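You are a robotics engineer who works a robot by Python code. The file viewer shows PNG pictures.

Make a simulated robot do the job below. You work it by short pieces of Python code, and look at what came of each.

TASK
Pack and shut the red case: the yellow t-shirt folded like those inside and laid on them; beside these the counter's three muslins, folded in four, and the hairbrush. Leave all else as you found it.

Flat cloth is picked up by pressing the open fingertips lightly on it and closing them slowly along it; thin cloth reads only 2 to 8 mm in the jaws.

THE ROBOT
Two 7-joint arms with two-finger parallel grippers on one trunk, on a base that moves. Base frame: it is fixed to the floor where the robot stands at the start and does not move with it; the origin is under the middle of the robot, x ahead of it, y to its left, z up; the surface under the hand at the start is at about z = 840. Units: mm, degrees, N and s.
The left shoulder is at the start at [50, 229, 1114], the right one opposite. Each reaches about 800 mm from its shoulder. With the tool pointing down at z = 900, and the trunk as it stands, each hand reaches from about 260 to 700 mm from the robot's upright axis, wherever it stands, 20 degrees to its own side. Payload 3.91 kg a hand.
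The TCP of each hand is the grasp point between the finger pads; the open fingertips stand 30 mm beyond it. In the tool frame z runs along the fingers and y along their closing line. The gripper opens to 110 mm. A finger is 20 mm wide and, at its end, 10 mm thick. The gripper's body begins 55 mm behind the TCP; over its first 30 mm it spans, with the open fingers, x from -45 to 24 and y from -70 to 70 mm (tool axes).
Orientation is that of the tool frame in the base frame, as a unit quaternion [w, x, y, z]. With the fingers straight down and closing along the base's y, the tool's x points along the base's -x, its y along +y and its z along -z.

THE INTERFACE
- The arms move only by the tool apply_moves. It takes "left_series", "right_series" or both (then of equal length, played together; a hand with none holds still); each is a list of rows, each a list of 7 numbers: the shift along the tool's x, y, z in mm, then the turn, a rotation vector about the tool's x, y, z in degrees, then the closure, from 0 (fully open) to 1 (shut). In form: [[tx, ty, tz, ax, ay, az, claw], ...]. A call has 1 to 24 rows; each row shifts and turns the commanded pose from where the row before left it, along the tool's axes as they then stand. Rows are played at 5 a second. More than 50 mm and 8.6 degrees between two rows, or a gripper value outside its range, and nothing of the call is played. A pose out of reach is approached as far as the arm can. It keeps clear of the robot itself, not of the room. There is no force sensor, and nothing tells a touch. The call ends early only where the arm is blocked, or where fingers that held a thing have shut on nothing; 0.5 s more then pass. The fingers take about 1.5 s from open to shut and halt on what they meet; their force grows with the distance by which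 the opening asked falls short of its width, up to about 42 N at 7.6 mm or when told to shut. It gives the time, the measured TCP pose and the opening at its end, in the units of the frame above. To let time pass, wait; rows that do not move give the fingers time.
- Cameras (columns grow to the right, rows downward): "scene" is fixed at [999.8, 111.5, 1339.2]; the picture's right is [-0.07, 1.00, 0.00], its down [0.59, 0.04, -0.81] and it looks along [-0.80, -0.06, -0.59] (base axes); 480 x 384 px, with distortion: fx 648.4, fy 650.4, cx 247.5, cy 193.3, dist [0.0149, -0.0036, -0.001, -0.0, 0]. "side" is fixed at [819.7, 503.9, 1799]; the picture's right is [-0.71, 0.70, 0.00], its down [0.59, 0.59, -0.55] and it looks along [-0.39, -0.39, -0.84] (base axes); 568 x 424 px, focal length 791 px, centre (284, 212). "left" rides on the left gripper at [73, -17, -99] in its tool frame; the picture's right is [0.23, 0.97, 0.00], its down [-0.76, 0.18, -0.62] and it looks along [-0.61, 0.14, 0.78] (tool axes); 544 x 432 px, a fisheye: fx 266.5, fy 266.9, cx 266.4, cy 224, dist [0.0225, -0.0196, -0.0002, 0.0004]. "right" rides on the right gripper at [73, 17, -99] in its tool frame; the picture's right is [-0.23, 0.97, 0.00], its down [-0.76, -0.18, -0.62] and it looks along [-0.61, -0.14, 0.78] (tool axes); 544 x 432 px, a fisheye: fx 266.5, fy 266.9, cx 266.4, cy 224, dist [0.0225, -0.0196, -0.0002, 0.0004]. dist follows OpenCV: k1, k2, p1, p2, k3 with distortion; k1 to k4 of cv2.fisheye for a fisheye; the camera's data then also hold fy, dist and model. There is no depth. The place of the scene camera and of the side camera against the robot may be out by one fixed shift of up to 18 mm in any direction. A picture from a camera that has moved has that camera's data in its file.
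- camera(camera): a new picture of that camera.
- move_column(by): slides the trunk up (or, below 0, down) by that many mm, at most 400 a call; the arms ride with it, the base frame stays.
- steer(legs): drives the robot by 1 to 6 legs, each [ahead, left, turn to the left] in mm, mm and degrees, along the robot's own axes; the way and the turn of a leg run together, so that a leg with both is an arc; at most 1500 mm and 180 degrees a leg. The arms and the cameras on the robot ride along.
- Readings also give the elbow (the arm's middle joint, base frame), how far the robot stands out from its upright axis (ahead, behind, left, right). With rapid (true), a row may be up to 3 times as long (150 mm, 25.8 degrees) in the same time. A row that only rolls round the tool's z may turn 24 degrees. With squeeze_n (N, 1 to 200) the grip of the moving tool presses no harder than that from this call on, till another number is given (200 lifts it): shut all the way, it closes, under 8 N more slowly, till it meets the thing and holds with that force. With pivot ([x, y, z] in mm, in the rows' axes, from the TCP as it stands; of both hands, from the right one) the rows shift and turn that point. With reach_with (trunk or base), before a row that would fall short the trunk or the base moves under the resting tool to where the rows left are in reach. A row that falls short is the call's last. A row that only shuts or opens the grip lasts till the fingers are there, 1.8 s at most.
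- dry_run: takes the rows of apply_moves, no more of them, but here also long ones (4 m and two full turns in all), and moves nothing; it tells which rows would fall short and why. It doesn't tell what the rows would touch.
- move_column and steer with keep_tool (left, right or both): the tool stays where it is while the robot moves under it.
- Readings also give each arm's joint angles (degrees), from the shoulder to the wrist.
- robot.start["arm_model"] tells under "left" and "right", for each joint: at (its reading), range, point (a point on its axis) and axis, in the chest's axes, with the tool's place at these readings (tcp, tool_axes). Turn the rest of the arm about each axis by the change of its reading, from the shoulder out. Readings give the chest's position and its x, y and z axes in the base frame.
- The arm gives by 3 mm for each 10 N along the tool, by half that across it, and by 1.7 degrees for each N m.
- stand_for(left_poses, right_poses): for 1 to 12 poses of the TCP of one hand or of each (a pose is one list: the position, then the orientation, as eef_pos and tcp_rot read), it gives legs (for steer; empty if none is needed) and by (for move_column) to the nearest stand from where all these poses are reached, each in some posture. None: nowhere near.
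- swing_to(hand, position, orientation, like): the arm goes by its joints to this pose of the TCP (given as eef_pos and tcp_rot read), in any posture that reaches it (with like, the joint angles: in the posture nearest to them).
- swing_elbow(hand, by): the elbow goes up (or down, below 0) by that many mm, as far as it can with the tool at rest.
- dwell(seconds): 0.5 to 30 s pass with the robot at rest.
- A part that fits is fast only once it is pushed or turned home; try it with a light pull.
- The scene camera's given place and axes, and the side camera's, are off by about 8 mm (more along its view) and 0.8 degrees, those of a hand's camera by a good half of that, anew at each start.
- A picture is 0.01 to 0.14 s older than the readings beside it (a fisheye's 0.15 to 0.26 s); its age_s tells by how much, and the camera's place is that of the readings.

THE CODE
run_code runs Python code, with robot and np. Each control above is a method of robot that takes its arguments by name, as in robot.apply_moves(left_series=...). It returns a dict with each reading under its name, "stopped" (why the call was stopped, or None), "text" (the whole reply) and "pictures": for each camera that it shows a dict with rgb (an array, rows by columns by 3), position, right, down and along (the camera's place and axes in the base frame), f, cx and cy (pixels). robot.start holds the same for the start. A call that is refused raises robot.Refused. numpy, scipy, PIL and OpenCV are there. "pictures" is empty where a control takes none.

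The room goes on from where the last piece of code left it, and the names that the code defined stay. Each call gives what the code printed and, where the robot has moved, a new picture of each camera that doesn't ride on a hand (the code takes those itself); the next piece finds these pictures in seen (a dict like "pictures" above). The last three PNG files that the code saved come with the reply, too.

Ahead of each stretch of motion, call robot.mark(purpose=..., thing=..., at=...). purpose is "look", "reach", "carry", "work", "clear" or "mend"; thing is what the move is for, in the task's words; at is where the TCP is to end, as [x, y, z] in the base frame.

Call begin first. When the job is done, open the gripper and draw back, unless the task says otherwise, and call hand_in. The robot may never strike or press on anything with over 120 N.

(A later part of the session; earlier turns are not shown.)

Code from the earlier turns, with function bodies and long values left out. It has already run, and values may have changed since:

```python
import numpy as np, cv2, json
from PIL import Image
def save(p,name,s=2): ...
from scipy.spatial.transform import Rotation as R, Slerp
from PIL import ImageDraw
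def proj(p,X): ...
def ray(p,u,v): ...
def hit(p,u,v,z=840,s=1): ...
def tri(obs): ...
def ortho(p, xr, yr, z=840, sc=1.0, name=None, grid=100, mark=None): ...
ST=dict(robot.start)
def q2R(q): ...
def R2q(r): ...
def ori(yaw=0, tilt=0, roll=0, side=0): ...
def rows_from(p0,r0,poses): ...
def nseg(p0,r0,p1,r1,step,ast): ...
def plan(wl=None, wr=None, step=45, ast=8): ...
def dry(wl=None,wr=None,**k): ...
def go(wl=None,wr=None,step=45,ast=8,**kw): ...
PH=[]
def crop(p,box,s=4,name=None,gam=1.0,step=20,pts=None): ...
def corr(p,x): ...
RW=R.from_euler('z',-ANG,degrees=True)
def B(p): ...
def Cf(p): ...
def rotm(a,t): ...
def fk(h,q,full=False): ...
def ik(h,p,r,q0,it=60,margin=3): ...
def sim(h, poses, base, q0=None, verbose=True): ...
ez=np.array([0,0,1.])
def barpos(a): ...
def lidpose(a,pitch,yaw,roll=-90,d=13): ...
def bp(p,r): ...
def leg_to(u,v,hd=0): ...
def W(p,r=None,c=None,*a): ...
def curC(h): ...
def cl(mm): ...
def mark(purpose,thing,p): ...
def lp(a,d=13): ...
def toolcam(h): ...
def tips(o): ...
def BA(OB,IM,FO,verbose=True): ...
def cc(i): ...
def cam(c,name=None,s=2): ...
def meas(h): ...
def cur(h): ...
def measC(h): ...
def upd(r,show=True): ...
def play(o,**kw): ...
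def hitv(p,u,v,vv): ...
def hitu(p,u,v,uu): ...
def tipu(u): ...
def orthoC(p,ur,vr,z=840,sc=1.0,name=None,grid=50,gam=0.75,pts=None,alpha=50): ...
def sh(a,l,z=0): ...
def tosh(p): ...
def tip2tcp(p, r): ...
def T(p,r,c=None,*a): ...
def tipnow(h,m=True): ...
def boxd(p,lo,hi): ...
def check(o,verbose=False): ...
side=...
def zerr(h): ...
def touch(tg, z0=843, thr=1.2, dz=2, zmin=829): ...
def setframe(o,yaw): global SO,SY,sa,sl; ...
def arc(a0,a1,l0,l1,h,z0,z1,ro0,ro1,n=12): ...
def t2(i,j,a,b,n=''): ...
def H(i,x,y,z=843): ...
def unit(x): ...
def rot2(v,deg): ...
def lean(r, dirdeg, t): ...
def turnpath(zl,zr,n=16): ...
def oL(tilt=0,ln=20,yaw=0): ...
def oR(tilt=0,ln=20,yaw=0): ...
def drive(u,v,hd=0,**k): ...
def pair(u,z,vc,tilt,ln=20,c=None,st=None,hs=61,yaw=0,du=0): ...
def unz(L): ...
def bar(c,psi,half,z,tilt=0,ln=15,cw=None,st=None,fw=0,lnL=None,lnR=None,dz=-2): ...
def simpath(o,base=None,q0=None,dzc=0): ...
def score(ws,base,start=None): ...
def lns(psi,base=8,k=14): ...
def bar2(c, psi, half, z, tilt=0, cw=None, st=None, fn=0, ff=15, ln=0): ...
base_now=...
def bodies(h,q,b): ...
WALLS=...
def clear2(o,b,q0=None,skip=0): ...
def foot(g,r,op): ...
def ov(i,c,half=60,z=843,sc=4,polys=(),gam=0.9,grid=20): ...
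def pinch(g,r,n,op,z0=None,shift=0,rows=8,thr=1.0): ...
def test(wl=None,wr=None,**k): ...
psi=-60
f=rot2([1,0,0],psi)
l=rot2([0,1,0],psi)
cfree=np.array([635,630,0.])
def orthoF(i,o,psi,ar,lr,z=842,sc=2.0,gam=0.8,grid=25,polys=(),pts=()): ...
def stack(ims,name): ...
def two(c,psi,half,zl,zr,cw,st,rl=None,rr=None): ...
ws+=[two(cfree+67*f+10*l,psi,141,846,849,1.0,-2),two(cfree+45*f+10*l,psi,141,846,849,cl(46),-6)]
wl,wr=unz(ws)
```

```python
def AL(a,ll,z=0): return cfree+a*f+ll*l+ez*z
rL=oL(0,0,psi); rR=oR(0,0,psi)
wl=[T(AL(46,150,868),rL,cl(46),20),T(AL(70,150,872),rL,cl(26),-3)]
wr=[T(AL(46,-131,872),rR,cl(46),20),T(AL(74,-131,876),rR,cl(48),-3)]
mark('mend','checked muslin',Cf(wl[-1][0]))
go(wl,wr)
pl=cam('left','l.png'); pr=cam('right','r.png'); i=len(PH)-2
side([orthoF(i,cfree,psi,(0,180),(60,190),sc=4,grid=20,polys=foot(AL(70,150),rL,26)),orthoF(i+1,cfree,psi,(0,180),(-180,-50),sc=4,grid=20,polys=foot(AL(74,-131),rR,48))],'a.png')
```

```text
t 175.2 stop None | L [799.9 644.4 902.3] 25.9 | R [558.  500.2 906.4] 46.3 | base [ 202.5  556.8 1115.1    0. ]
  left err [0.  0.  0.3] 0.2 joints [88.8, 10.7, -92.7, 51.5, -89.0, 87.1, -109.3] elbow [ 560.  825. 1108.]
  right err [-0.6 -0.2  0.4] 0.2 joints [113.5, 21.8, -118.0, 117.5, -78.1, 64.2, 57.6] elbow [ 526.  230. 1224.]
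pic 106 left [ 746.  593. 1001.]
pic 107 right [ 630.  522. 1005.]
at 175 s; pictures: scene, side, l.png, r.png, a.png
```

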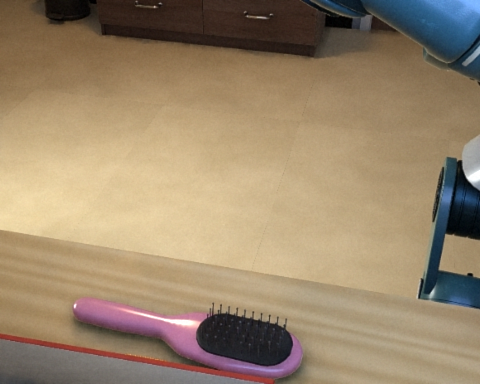

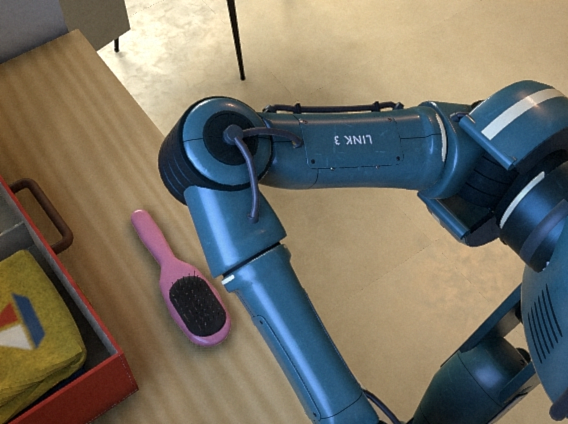

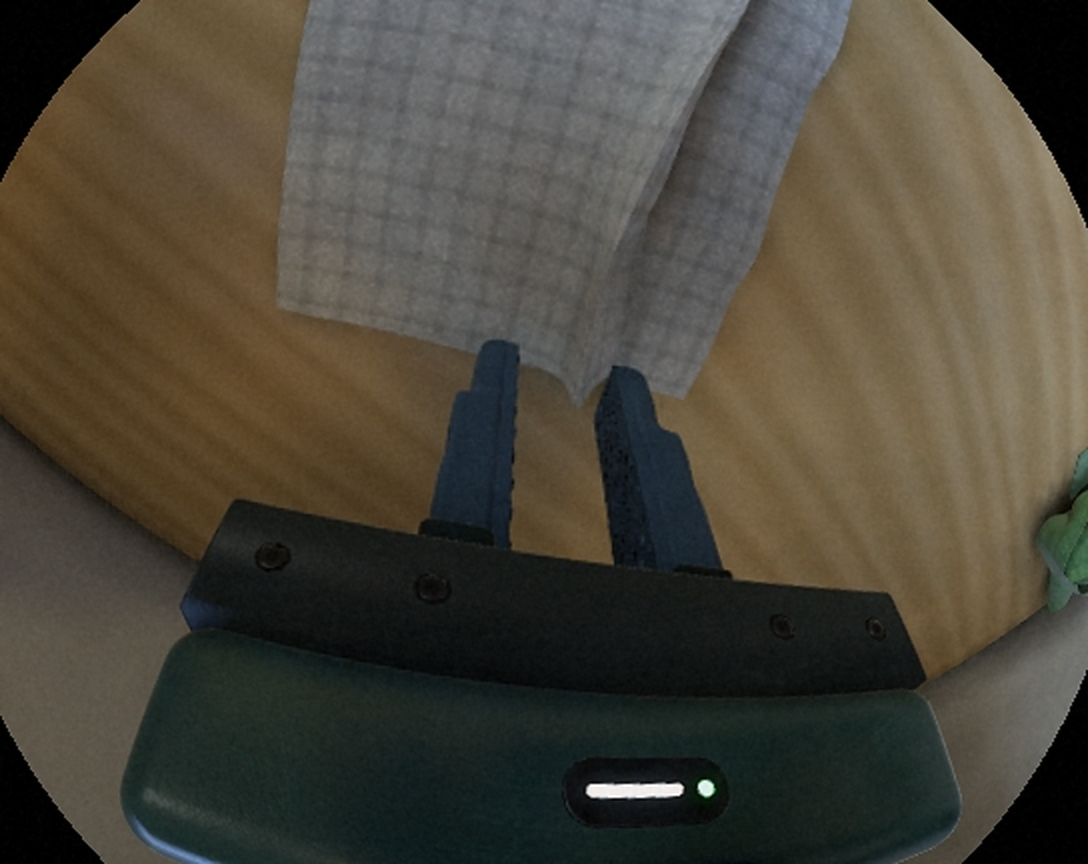

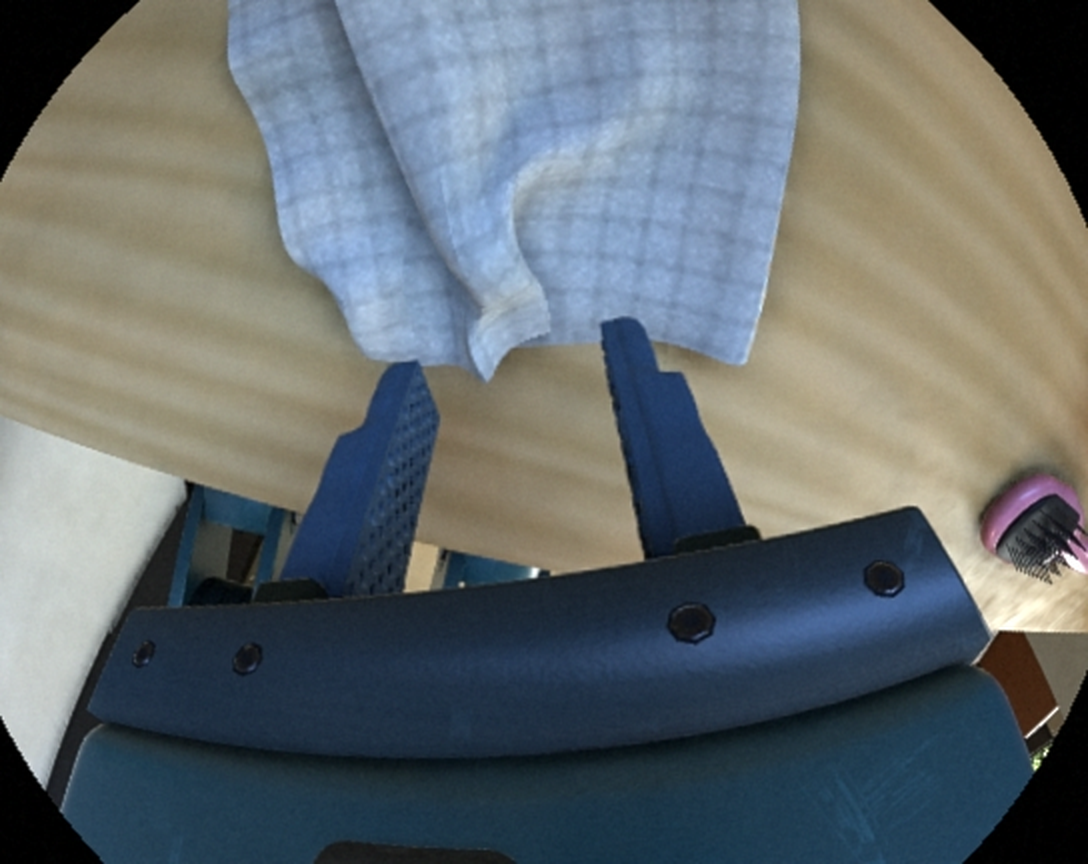

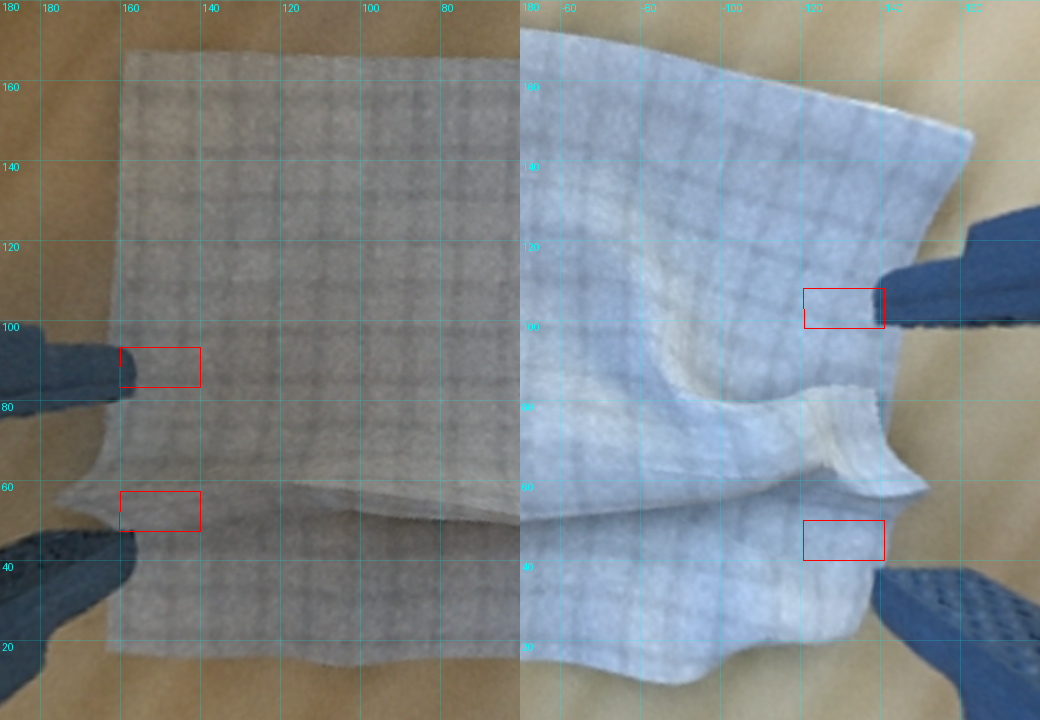

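```python
mark('mend','checked muslin',AL(53,152,871))
z=touch({'left':(AL(68,152),rL,cl(30)),'right':(AL(73,-130),rR,cl(50))},z0={'left':840.5,'right':843.5},thr=0.8)
wl=[T(AL(53,154,z['left']),rL,cl(60),-8)]; wr=[T(AL(78,-132,z['right']),rR,cl(106),-8)]
go(wl,wr)
pl=cam('left','l.png'); pr=cam('right','r.png'); i=len(PH)-2
stack([orthoF(k,cfree,psi,(-20,200),(-200,200),sc=2.4) for k in (i,i+1)],'a.png')
```

```text
left cmd 840.5 give -0.2 tip [800.4 647.5 840.6] | right cmd 843.5 give 0.1 tip [558.2 501.3 843.9] | 
left cmd 838.5 give 1.3 tip [800.4 647.3 840.1] | right cmd 841.5 give 1.9 tip [558.2 501.4 843.7] | 
t 178.6 stop None | L [794.9 661.1 870. ] 59.8 | R [558.5 497.  874. ] 106.1 | base [ 202.5  556.8 1115.     0. ]
  left err [ 0.1 -0.   1.5] 0.2 joints [85.9, 14.0, -93.8, 54.9, -90.5, 83.7, -108.8] elbow [ 556.  843. 1092.]
  right err [-1.2  0.6  2.5] 0.4 joints [109.8, 21.3, -120.9, 117.1, -83.1, 61.1, 59.0] elbow [ 533.  232. 1206.]
pic 108 left [740. 610. 969.]
pic 109 right [630. 519. 974.]
at 179 s; pictures: scene, side, l.png, r.png, a.png
```

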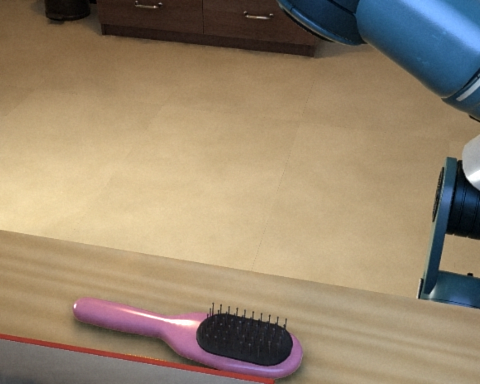

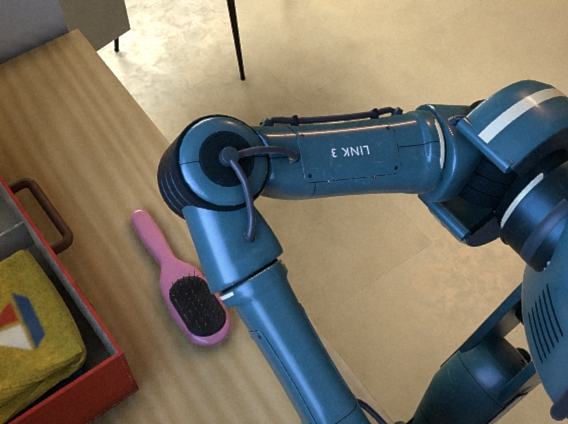

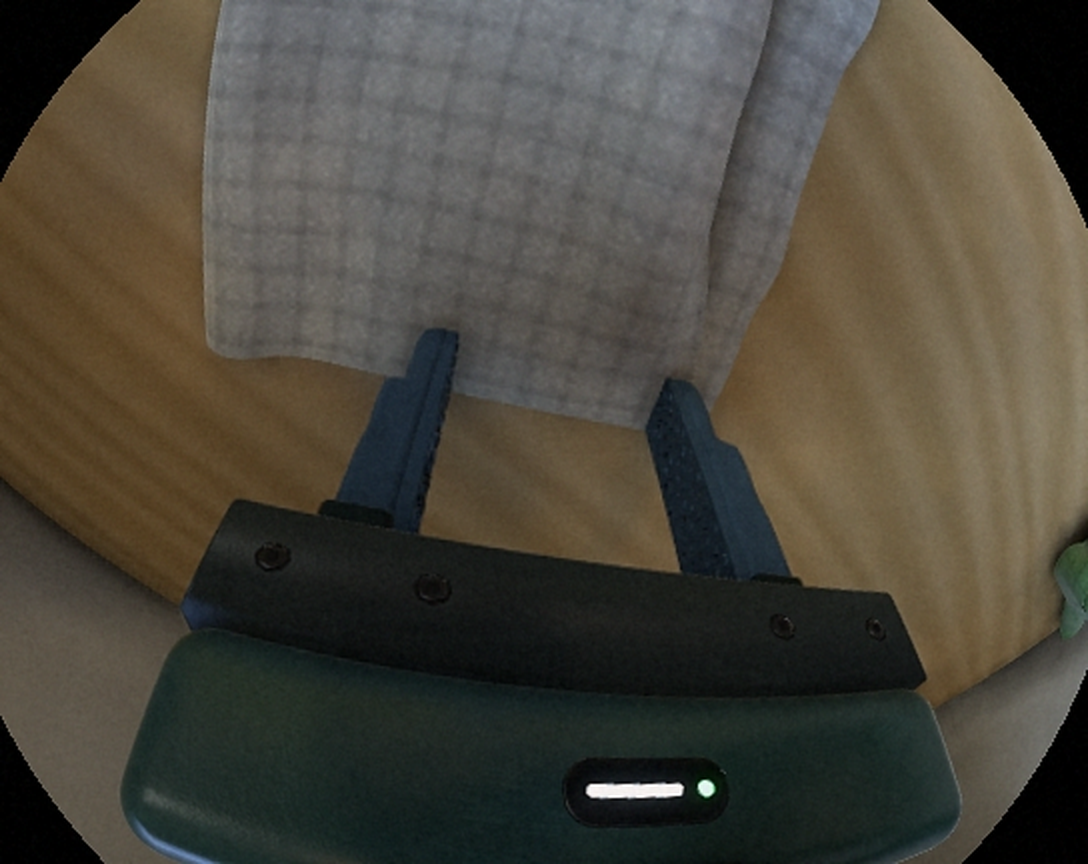

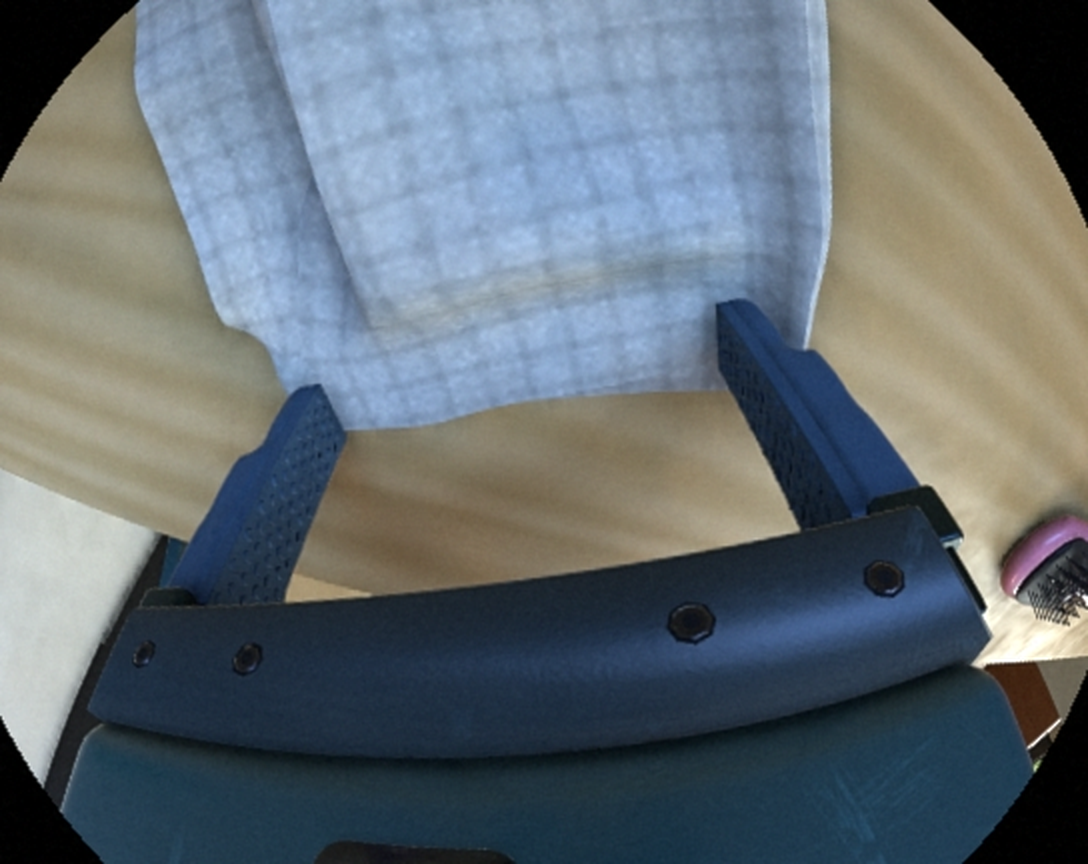

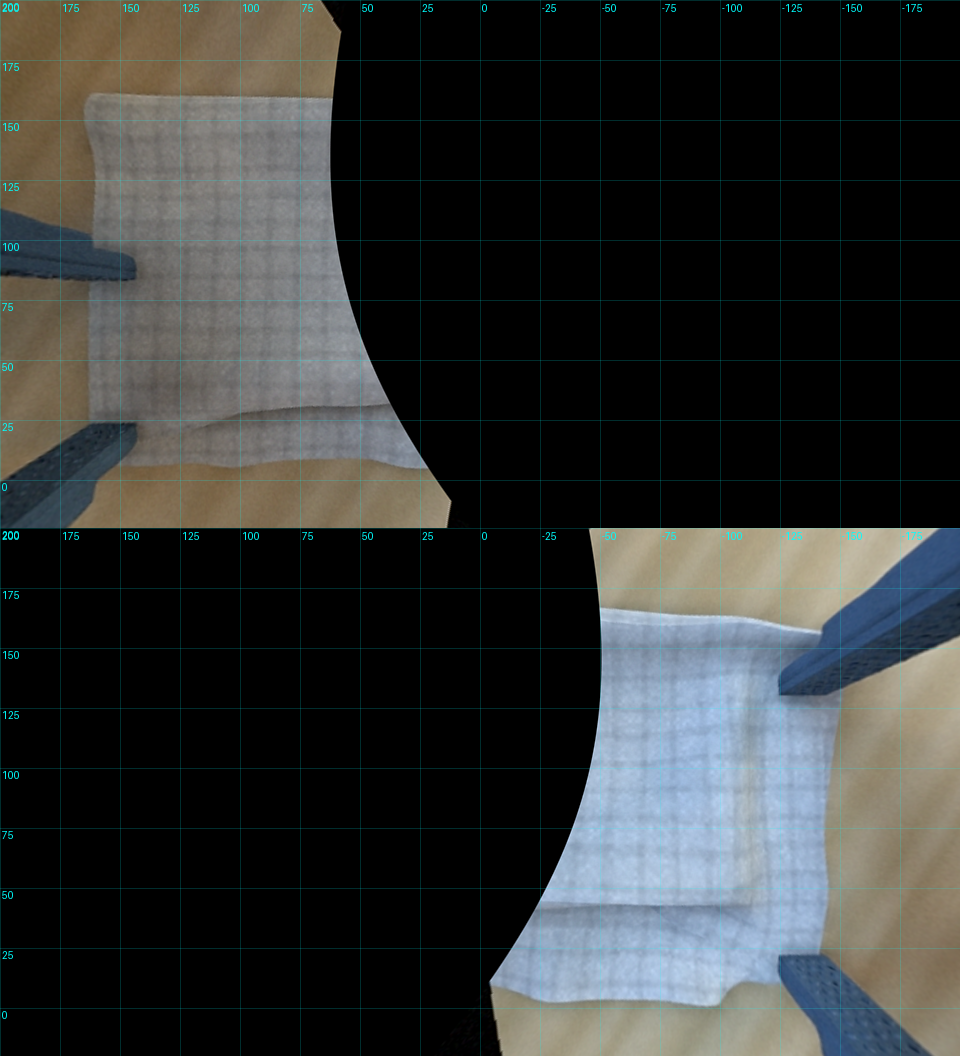

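```python
psi2=psi+90; LN=23
r2L=oL(0,LN,psi2); r2R=oR(0,LN,psi2)
wl=[T(AL(53,152,868),rL,cl(58),25),T(AL(20,80,905),oL(0,12,psi+45),cl(52)),T(AL(42,9,875),r2L,cl(48))]
wr=[T(AL(78,-132,872),rR,cl(100),25),T(AL(140,-70,905),oR(0,12,psi+45),cl(70)),T(AL(147,9,878),r2R,cl(48))]
mark('reach','checked muslin',Cf(wl[-1][0]))
if test(wl,wr):
    go(wl,wr)
    pl=cam('left','l.png'); pr=cam('right','r.png'); i=len(PH)-2
    stack([orthoF(k,cfree,psi,(-20,200),(-200,200),sc=2.4,pts=[AL(42,9),AL(147,9)]) for k in (i,i+1)],'a.png')
```

```text
left ik 0.2 case 345 (row 13) lid 391 wall/counter 98 q [  85.   36.  -90.  109. -100.   66.   14.]
right ik 0.0 case 129 (row 13) lid 239 wall/counter 102 q [  93.   23. -101.   72.  -61.   75.  -77.]
hands apart 29 (row 12)
14 rows: every row is in reach
t 182.0 stop None | L [657.7 608.  907.1] 47.8 | R [720.9 496.3 909.8] 48.0 | base [ 202.4  556.7 1115.     0. ]
  left err [-0.3 -0.3  0.6] 0.2 joints [86.2, 36.1, -91.7, 108.9, -99.6, 64.8, 14.4] elbow [ 514.  953. 1097.]
  right err [-1.3 -0.7  0.3] 0.3 joints [92.4, 23.2, -100.0, 71.7, -62.2, 76.0, -76.5] elbow [ 545.  225. 1124.]
pic 110 left [ 688.  592. 1026.]
pic 111 right [ 722.  530. 1030.]
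at 182 s; pictures: scene, side, l.png, r.png, a.png
```

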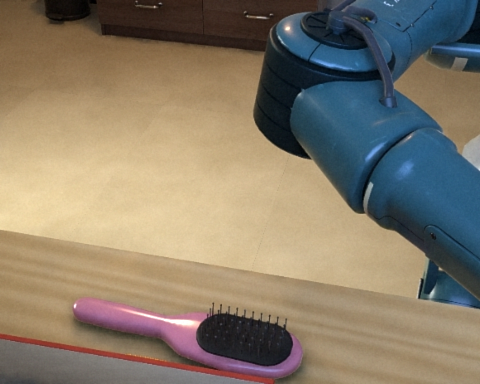

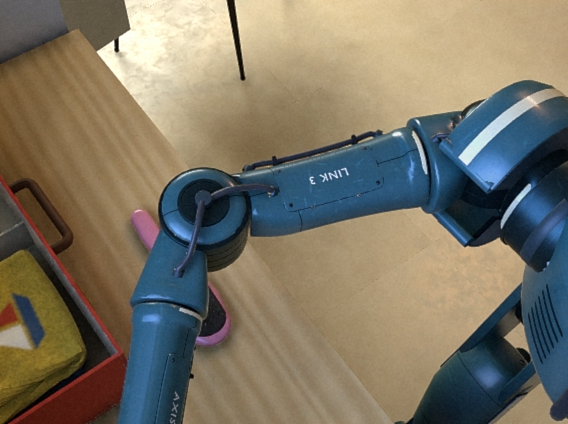

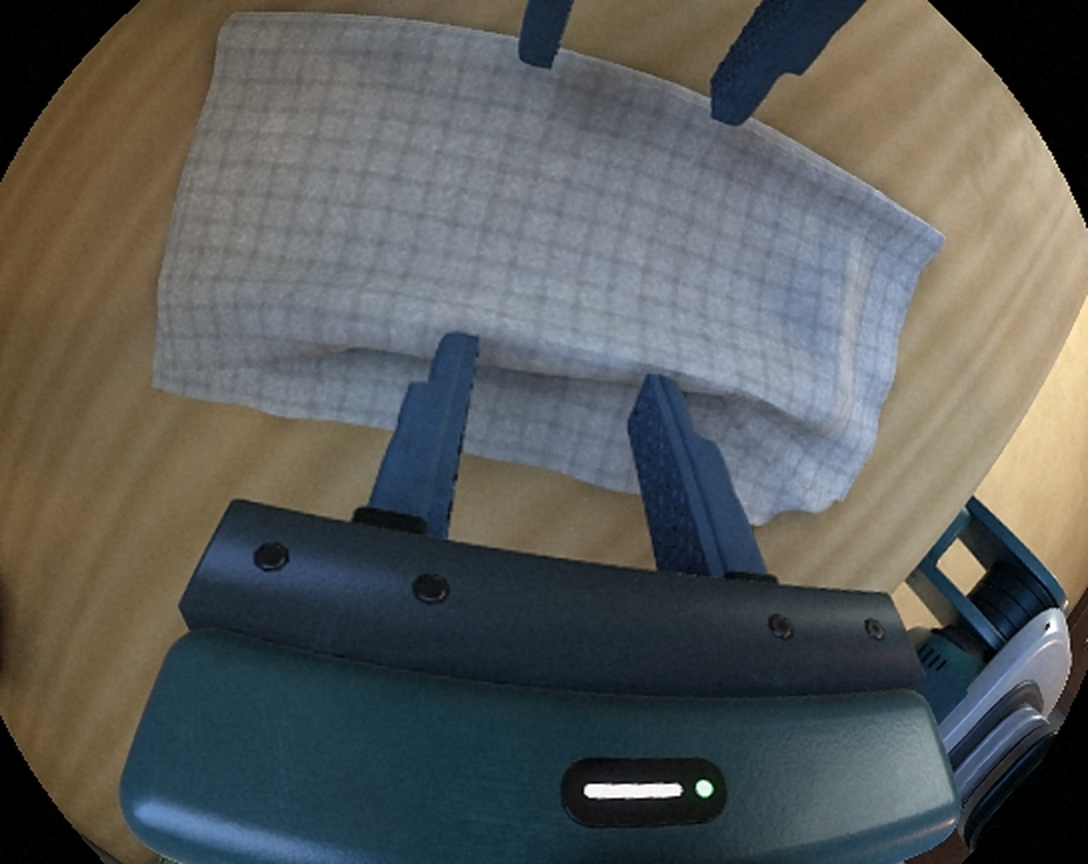

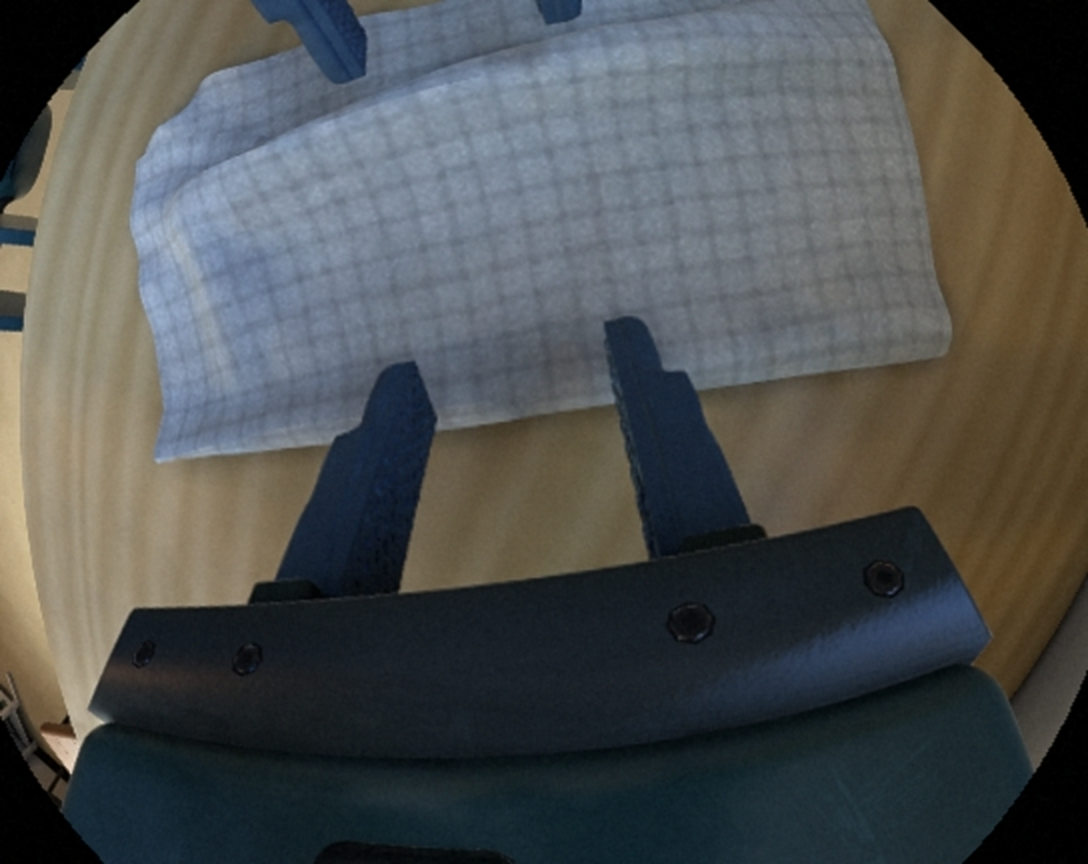

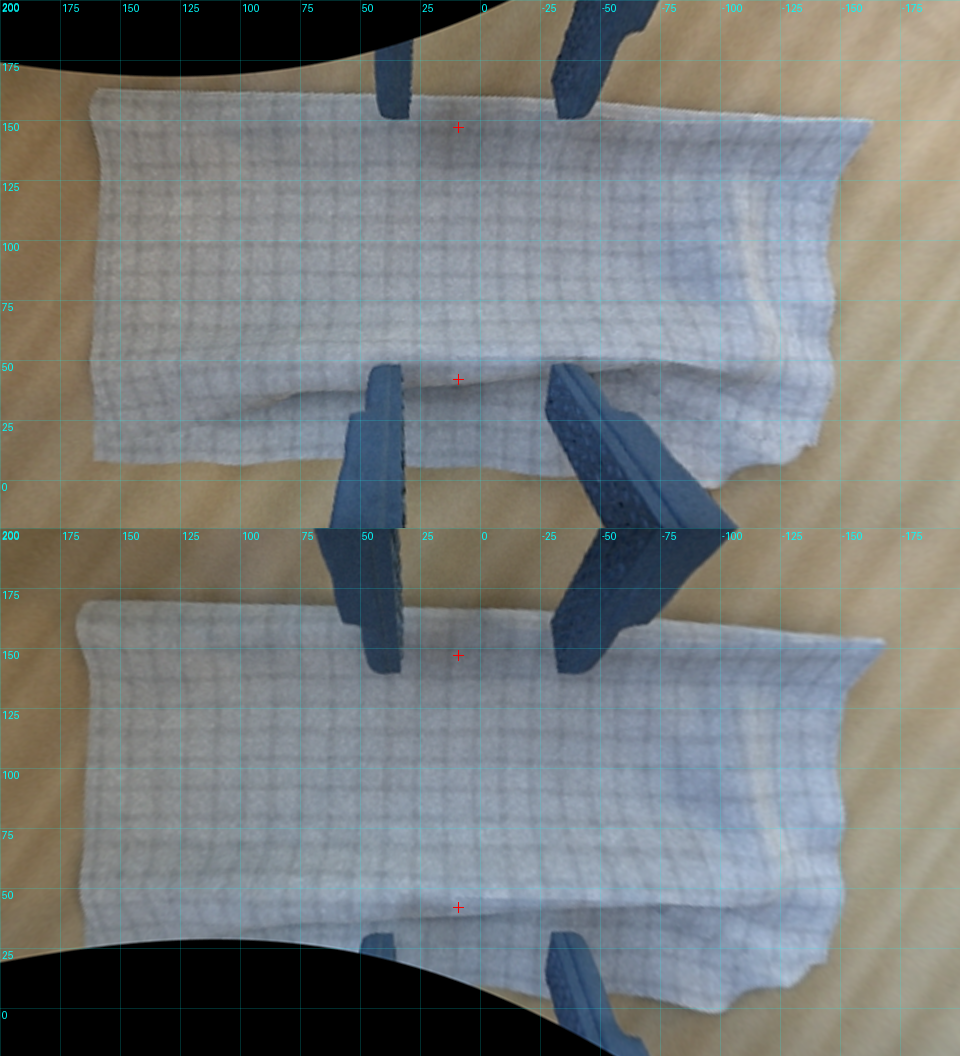

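```python
mark('reach','checked muslin',AL(40,7,872))
zt=pinch({'left':AL(45,7),'right':AL(147,7)},{'left':r2L,'right':r2R},{'left':0*f,'right':0*f},{'left':48,'right':48},z0={'left':838.5,'right':841.5},rows=9,thr=1.0)
pl=cam('left','l.png'); pr=cam('right','r.png')
```

```text
left cmd 838.5 give 1.1 tip [663.6 594.8 840.2] | right cmd 841.5 give 2.0 tip [713.9 506.  843.8] | 
t 191.7 stop None | L [657.9 604.7 872.8] 6.4 | R [719.5 495.8 875.3] 1.8 | base [ 202.5  556.8 1114.9    0. ]
  left err [0.2 0.  2.8] 0.4 joints [82.6, 35.1, -93.6, 107.6, -104.2, 61.8, 14.7] elbow [ 514.  948. 1080.]
  right err [-0.9 -0.2  2.3] 0.2 joints [89.9, 22.7, -102.6, 70.9, -62.7, 72.2, -78.2] elbow [ 545.  227. 1110.]
pic 112 left [687. 588. 993.]
pic 113 right [720. 529. 995.]
at 192 s; pictures: scene, side, l.png, r.png
```

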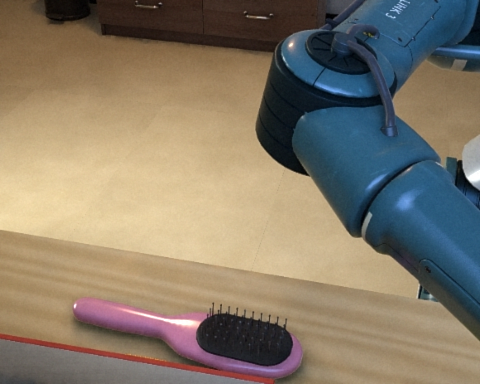

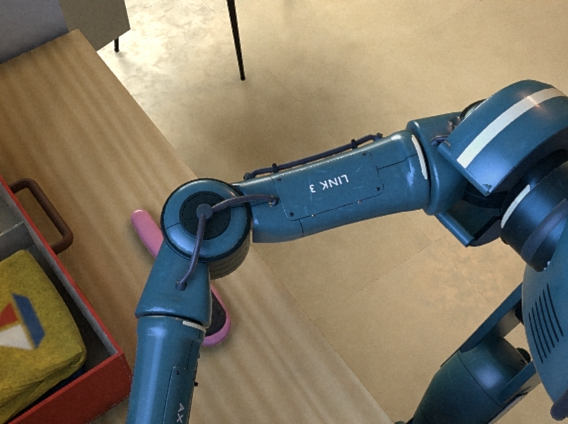

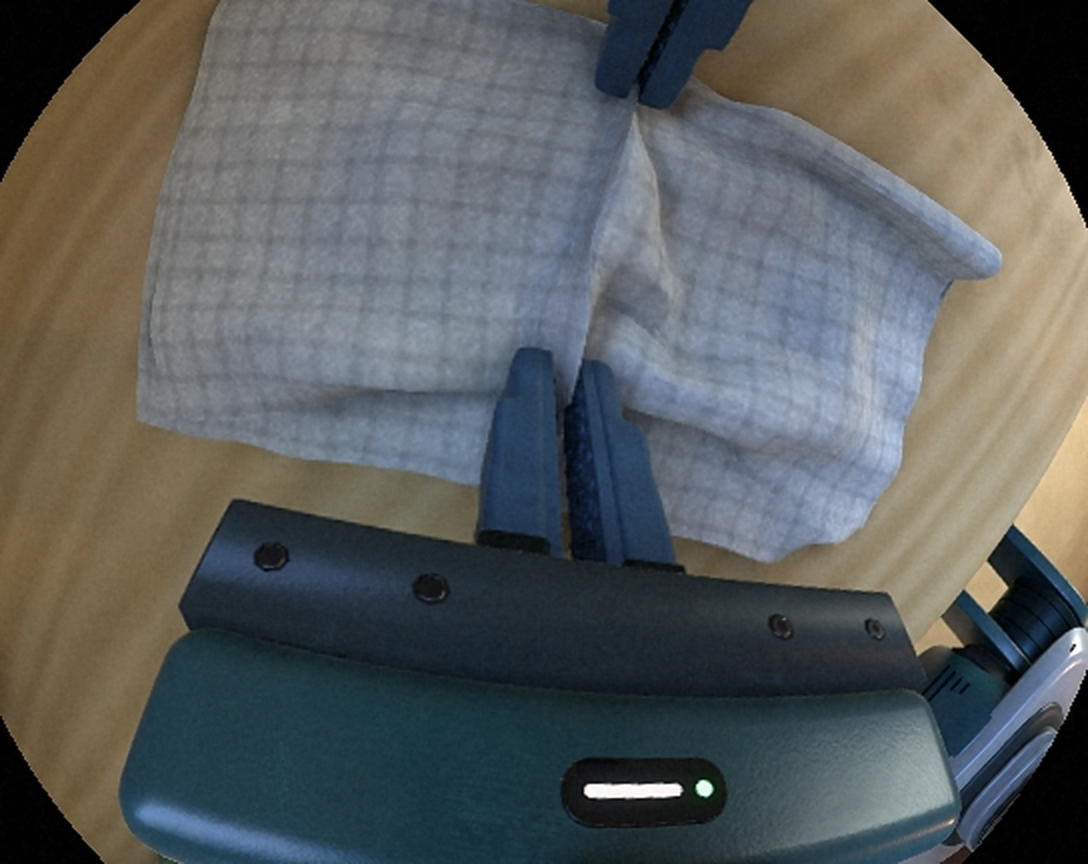

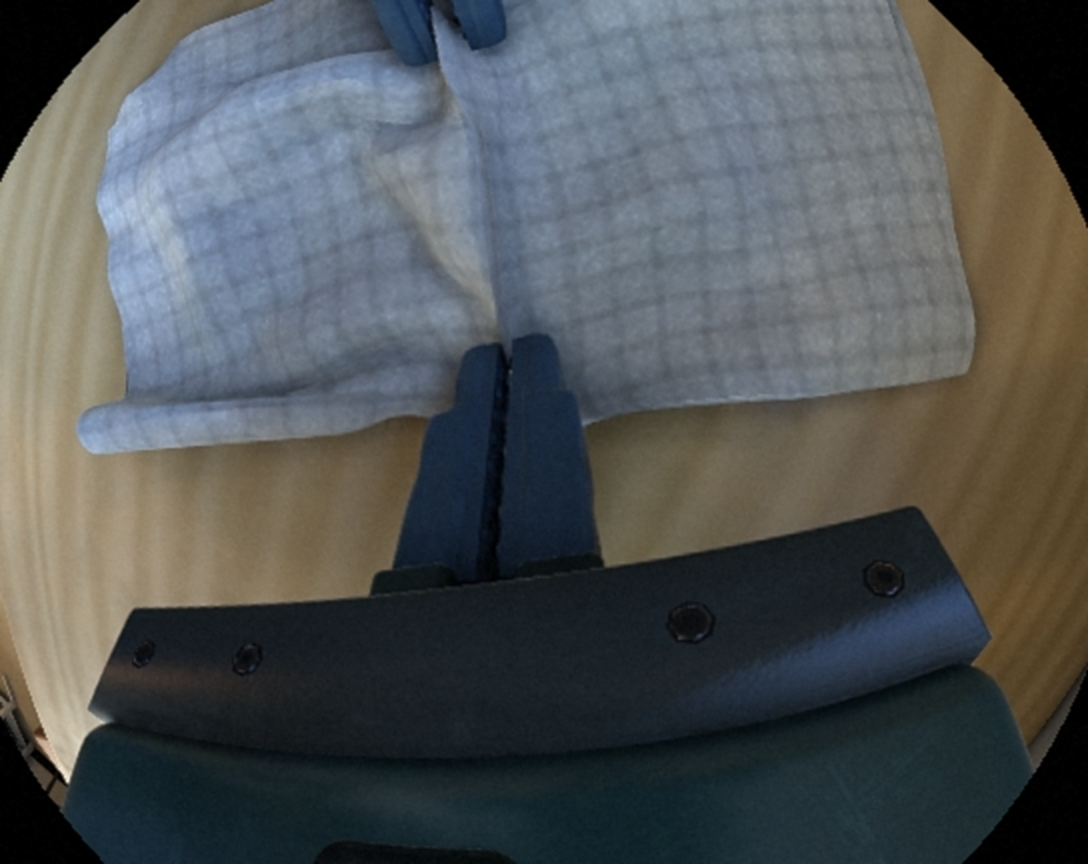

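```python
HS=51
def hp(u,vc,z,tilt,psi=0,lnL=LN,lnR=LN,cw=None,st=None,hs=None): return bar((u,vc),psi,HS if hs is None else hs,z,tilt,lnL=lnL,lnR=lnR,cw=cw,st=st,dz=3)
def pathC(pts):
    # pts: list of (left wp,right wp) -> dense path, without the start at the present pose
    o={'left':[],'right':[]}
    for k,h in enumerate(('left','right')):
        for a,b in zip(pts[:-1],pts[1:]):
            rv=(a[k][1].inv()*b[k][1]).as_rotvec()
            for j in range(0,7): o[h].append((a[k][0]+(b[k][0]-a[k][0])*j/6,a[k][1]*R.from_rotvec(rv*j/6),1))
    return o
lift=[hp(685,550,900,0,30),hp(670,540,1010,0,20),hp(640,530,1125,10,10)]
r=simpath(plan(*unz(lift))); q0={h:r[h][3] for h in r}; print(q0,[r[h][0].max() for h in r])
b0=base_now()
for b in ((263,130,1115,-15),(263,130,1115,-20),(250,110,1115,-20),(280,140,1115,-20),(250,90,1115,-25),(290,150,1115,-25)):
  for lnL,lnR in ((30,16),):
    rel=np.array([640-b0[0],530-b0[1],0]); c0=np.array([b[0],b[1],0])+rot2(rel,b[3])
    pts=[hp(c0[0],c0[1],1125,10,10+b[3]),hp(800,-130,1125,20,0,lnL,lnR),hp(925,-146,1020,32,0,lnL,lnR),hp(925,-146,985,32,0,lnL,lnR),hp(795,-146,862,15,0,lnL,lnR),hp(772,-146,862,5,0,lnL,lnR)]
    print(b,c0.round(),clear2(pathC(pts),b,q0))
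```

```text
{'left': array([110.36810588,  30.71858337, -74.04564864, 102.48732768,
       -74.44198909,  87.25463182,  -4.63865277]), 'right': array([122.21981429,  38.76605425, -92.92043274,  95.56582723,
       -55.20818561,  80.59894775, -42.05006754])} [np.float64(0.01246877538090755), np.float64(0.024209278171273205)]
(263, 130, 1115, -15) [679.  -9.   0.] {'left': {'ik': np.float64(0.1), 'front': 11, 'back': 72, 'div': 0, 'lid': 0, 'm': [59, 29, 55, 41, 58, 27, 139]}, 'right': {'ik': np.float64(0.1), 'front': 12, 'rightw': 26, 'lid': 0, 'room': -12, 'm': [47, 42, 42, 36, 91, 30, 79]}, 'apart': 29}
(263, 130, 1115, -20) [665. -45.   0.] {'left': {'ik': np.float64(0.1), 'front': 11, 'back': 72, 'div': 0, 'lid': 0, 'm': [59, 38, 55, 41, 55, 27, 144]}, 'right': {'ik': np.float64(0.2), 'front': 12, 'rightw': 26, 'lid': 0, 'room': 3, 'm': [47, 26, 43, 15, 93, 30, 69]}, 'apart': 28}
(250, 110, 1115, -20) [652. -65.   0.] {'left': {'ik': np.float64(0.1), 'front': 11, 'back': 72, 'div': 0, 'lid': 0, 'm': [59, 40, 56, 41, 56, 27, 141]}, 'right': {'ik': np.float64(4.3), 'front': 12, 'rightw': 26, 'lid': 0, 'room': -1, 'm': [47, 17, 44, 3, 93, 30, 63]}, 'apart': 17}
(280, 140, 1115, -20) [682. -35.   0.] {'left': {'ik': np.float64(0.1), 'front': 11, 'back': 72, 'div': 0, 'lid': 0, 'm': [59, 37, 54, 41, 54, 27, 148]}, 'right': {'ik': np.float64(0.1), 'front': 12, 'rightw': 26, 'lid': 0, 'room': -1, 'm': [47, 35, 43, 31, 92, 30, 75]}, 'apart': 28}
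(250, 90, 1115, -25) [ 635. -119.    0.] {'left': {'ik': np.float64(0.1), 'front': 11, 'back': 72, 'div': 0, 'lid': 0, 'm': [59, 53, 57, 41, 54, 27, 146]}, 'right': {'ik': np.float64(40.3), 'front': 39, 'rightw': 17, 'back': 64, 'lid': 15, 'room': -4, 'm': [47, 11, 52, 3, 90, 24, 66]}, 'apart': 26}
(290, 150, 1115, -25) [675. -59.   0.] {'left': {'ik': np.float64(0.1), 'front': 11, 'back': 72, 'div': 0, 'lid': 0, 'm': [59, 44, 54, 41, 50, 27, 155]}, 'right': {'ik': np.float64(0.2), 'front': 12, 'rightw': 26, 'lid': 0, 'room': 17, 'm': [47, 24, 44, 15, 93, 29, 67]}, 'apart': 28}
at 192 s; pictures: none, as the robot has not moved
```

```python
WALLS['lid']=((972,-315,950),(1040,228,1290))
for b in ((280,170,1115,-15),(280,190,1115,-15),(290,200,1115,-20),(290,180,1115,-20),(290,220,1115,-20),(290,220,1115,-25),(290,170,1200,-20),(290,200,1200,-20)):
  for lnL,lnR in ((25,20),):
    rel=np.array([640-b0[0],530-b0[1],0]); c0=np.array([b[0],b[1],0])+rot2(rel,b[3])
    pts=[hp(c0[0],c0[1],1125,10,10+b[3]),hp(800,-110,1125,20,0,lnL,lnR),hp(920,-146,1020,28,0,lnL,lnR),hp(920,-146,985,28,0,lnL,lnR),hp(795,-146,874,12,0,lnL,lnR),hp(775,-146,874,3,0,lnL,lnR)]
    print(b,c0.round(),clear2(pathC(pts),b,q0))
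```

```text
(280, 170, 1115, -15) [696.  31.   0.] {'left': {'ik': np.float64(0.1), 'front': 18, 'back': 78, 'div': 10, 'lid': 17, 'm': [59, 16, 54, 37, 64, 27, 138]}, 'right': {'ik': np.float64(0.2), 'front': 19, 'rightw': 24, 'lid': 20, 'room': 14, 'm': [47, 43, 45, 28, 97, 29, 70]}, 'apart': 26}
(280, 190, 1115, -15) [696.  51.   0.] {'left': {'ik': np.float64(0.2), 'front': 18, 'back': 78, 'div': 10, 'lid': 17, 'm': [59, 10, 54, 27, 65, 27, 134]}, 'right': {'ik': np.float64(0.1), 'front': 19, 'rightw': 24, 'lid': 20, 'room': 32, 'm': [47, 40, 46, 19, 98, 28, 64]}, 'apart': 26}
(290, 200, 1115, -20) [692.  25.   0.] {'left': {'ik': np.float64(0.1), 'front': 18, 'back': 78, 'div': 10, 'lid': 17, 'm': [59, 20, 53, 41, 62, 27, 145]}, 'right': {'ik': np.float64(58.0), 'front': 19, 'rightw': 24, 'lid': 24, 'room': 51, 'm': [47, 31, 45, 8, 100, 27, 57]}, 'apart': 24}
(290, 180, 1115, -20) [692.   5.   0.] {'left': {'ik': np.float64(0.1), 'front': 18, 'back': 78, 'div': 10, 'lid': 17, 'm': [59, 25, 53, 41, 61, 27, 147]}, 'right': {'ik': np.float64(1.6), 'front': 19, 'rightw': 24, 'lid': 20, 'room': 32, 'm': [47, 27, 46, 5, 98, 29, 58]}, 'apart': 26}
(290, 220, 1115, -20) [692.  45.   0.] {'left': {'ik': np.float64(0.1), 'front': 18, 'back': 78, 'div': 10, 'lid': 17, 'm': [58, 14, 53, 32, 63, 27, 141]}, 'right': {'ik': np.float64(16.7), 'front': 19, 'rightw': 24, 'lid': 30, 'room': 53, 'm': [47, 29, 34, 3, 102, 26, 52]}, 'apart': 22}
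(290, 220, 1115, -25) [675.  11.   0.] {'left': {'ik': np.float64(0.1), 'front': 18, 'back': 78, 'div': 10, 'lid': 17, 'm': [58, 25, 53, 41, 61, 27, 148]}, 'right': {'ik': np.float64(52.8), 'front': 19, 'rightw': 24, 'lid': 48, 'room': 53, 'm': [47, 28, 36, 9, 103, 25, 55]}, 'apart': 13}
(290, 170, 1200, -20) [692.  -5.   0.] {'left': {'ik': np.float64(0.3), 'front': 18, 'back': 78, 'div': 10, 'lid': 17, 'm': [67, 29, 50, 32, 54, 35, 152]}, 'right': {'ik': np.float64(0.2), 'front': 19, 'rightw': 24, 'lid': 20, 'room': 17, 'm': [54, 36, 44, 25, 97, 40, 63]}, 'apart': 26}
(290, 200, 1200, -20) [692.  25.   0.] {'left': {'ik': np.float64(0.3), 'front': 18, 'back': 78, 'div': 10, 'lid': 17, 'm': [67, 22, 51, 32, 56, 35, 149]}, 'right': {'ik': np.float64(1.6), 'front': 19, 'rightw': 24, 'lid': 21, 'room': 43, 'm': [54, 29, 45, 5, 98, 38, 51]}, 'apart': 25}
at 192 s; pictures: none, as the robot has not moved
```

```python
c_now=(tipnow('left',False)+tipnow('right',False))/2; print(c_now)
lift=[hp(c_now[0],c_now[1],880,0,30,st=20),hp(c_now[0]-4,c_now[1],1000,0,28,st=30),hp(645,535,1125,10,15,st=35)]
wl,wr=unz(lift)
mark('work','checked muslin',Cf(wl[-1][0]))
if test(wl,wr):
    go(wl,wr)
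    pl=cam('left','l.png'); pr=cam('right','r.png')
```

```text
[689.06217783 550.36156124 840.        ]
left ik 0.3 case 338 (row 0) lid 431 wall/counter 77 q [111.  31. -74. 104. -76.  88.   1.]
right ik 0.2 case 115 (row 0) lid 239 wall/counter 80 q [121.  36. -92.  91. -54.  82. -49.]
hands apart 28 (row 9)
13 rows: every row is in reach
t 194.8 stop None | L [ 624.6  594.3 1157.2] 3.0 | R [ 655.6  472.5 1160.6] 1.8 | base [ 202.4  556.7 1115.4    0. ]
  left err [ 0.5 -0.1 -0.6] 0.3 joints [110.5, 30.8, -74.1, 103.4, -76.0, 87.8, 0.8] elbow [ 509.  929. 1217.]
  right err [-1.  -0.7 -0.2] 0.2 joints [120.1, 36.7, -91.7, 91.4, -54.3, 82.6, -48.6] elbow [ 478.  159. 1245.]
pic 114 left [ 628.  566. 1278.]
pic 115 right [ 645.  500. 1281.]
at 197 s; pictures: scene, side, l.png, r.png
```

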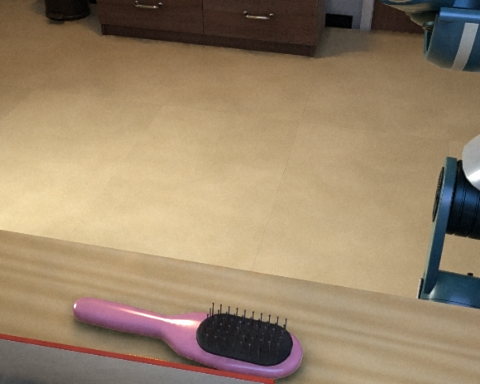

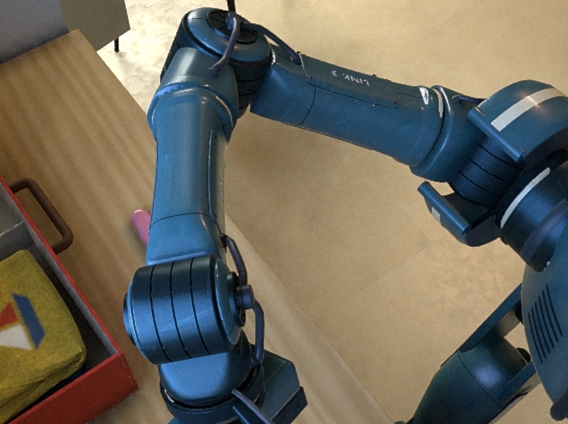

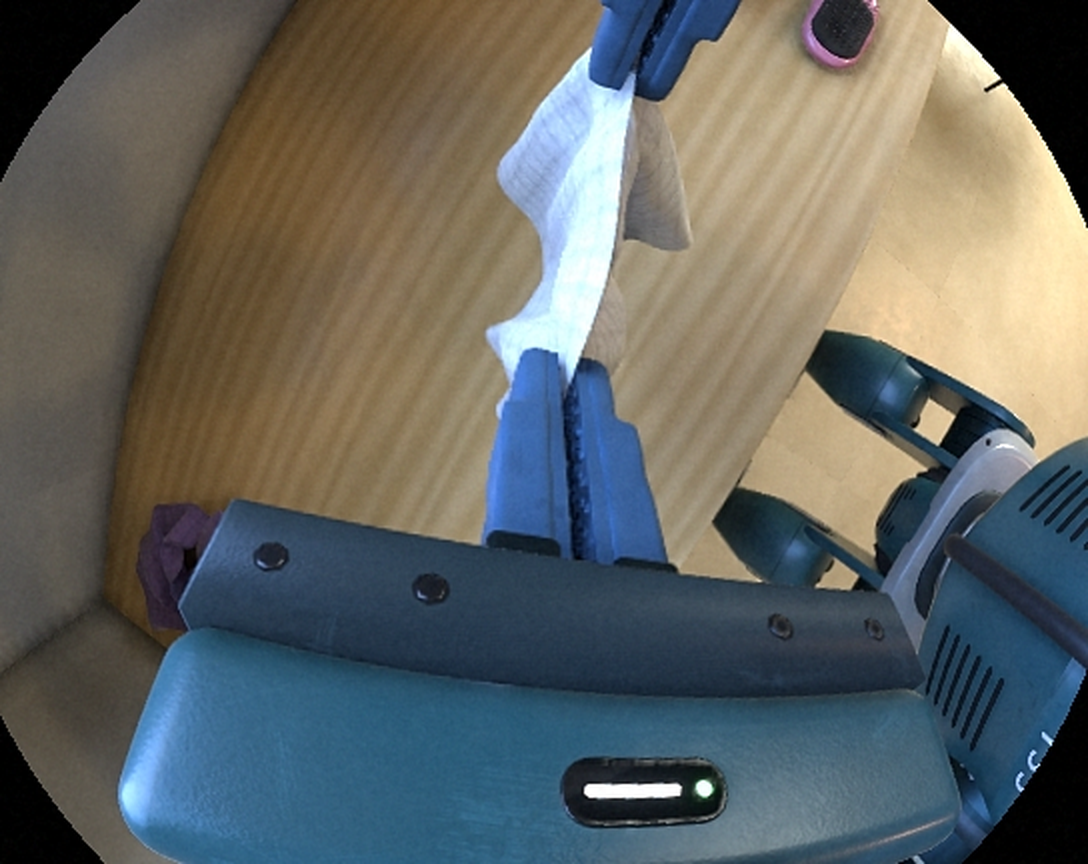

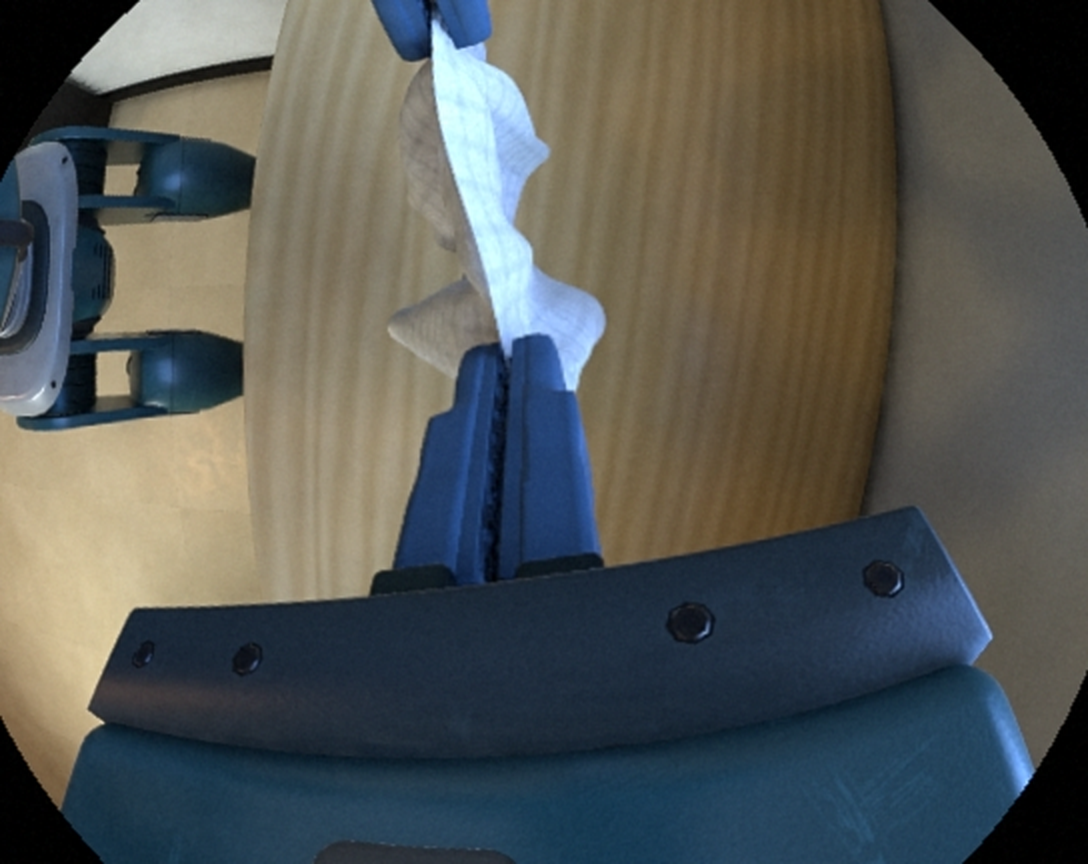

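```python
mark('carry','checked muslin',(700,50,1157))
drive(280,185,-15)
print(base_now(),ST['stands out'])
pl=cam('left','l.png'); pr=cam('right','r.png')
```

```text
t 200.9 stop None | L [ 696.8  110.1 1157.1] 2.9 | R [ 695.5  -15.5 1160.7] 1.8 | base [ 279.5  186.9 1115.5  -15.1]
(np.float64(279.5490735512598), np.float64(186.87261831694968), 1115.5, -15.100000000000001) [510.0, 300.0, 430.0, 460.0]
pic 116 left [ 693.   81. 1278.]
pic 117 right [ 692.   13. 1282.]
at 202 s; pictures: scene, side, l.png, r.png
```

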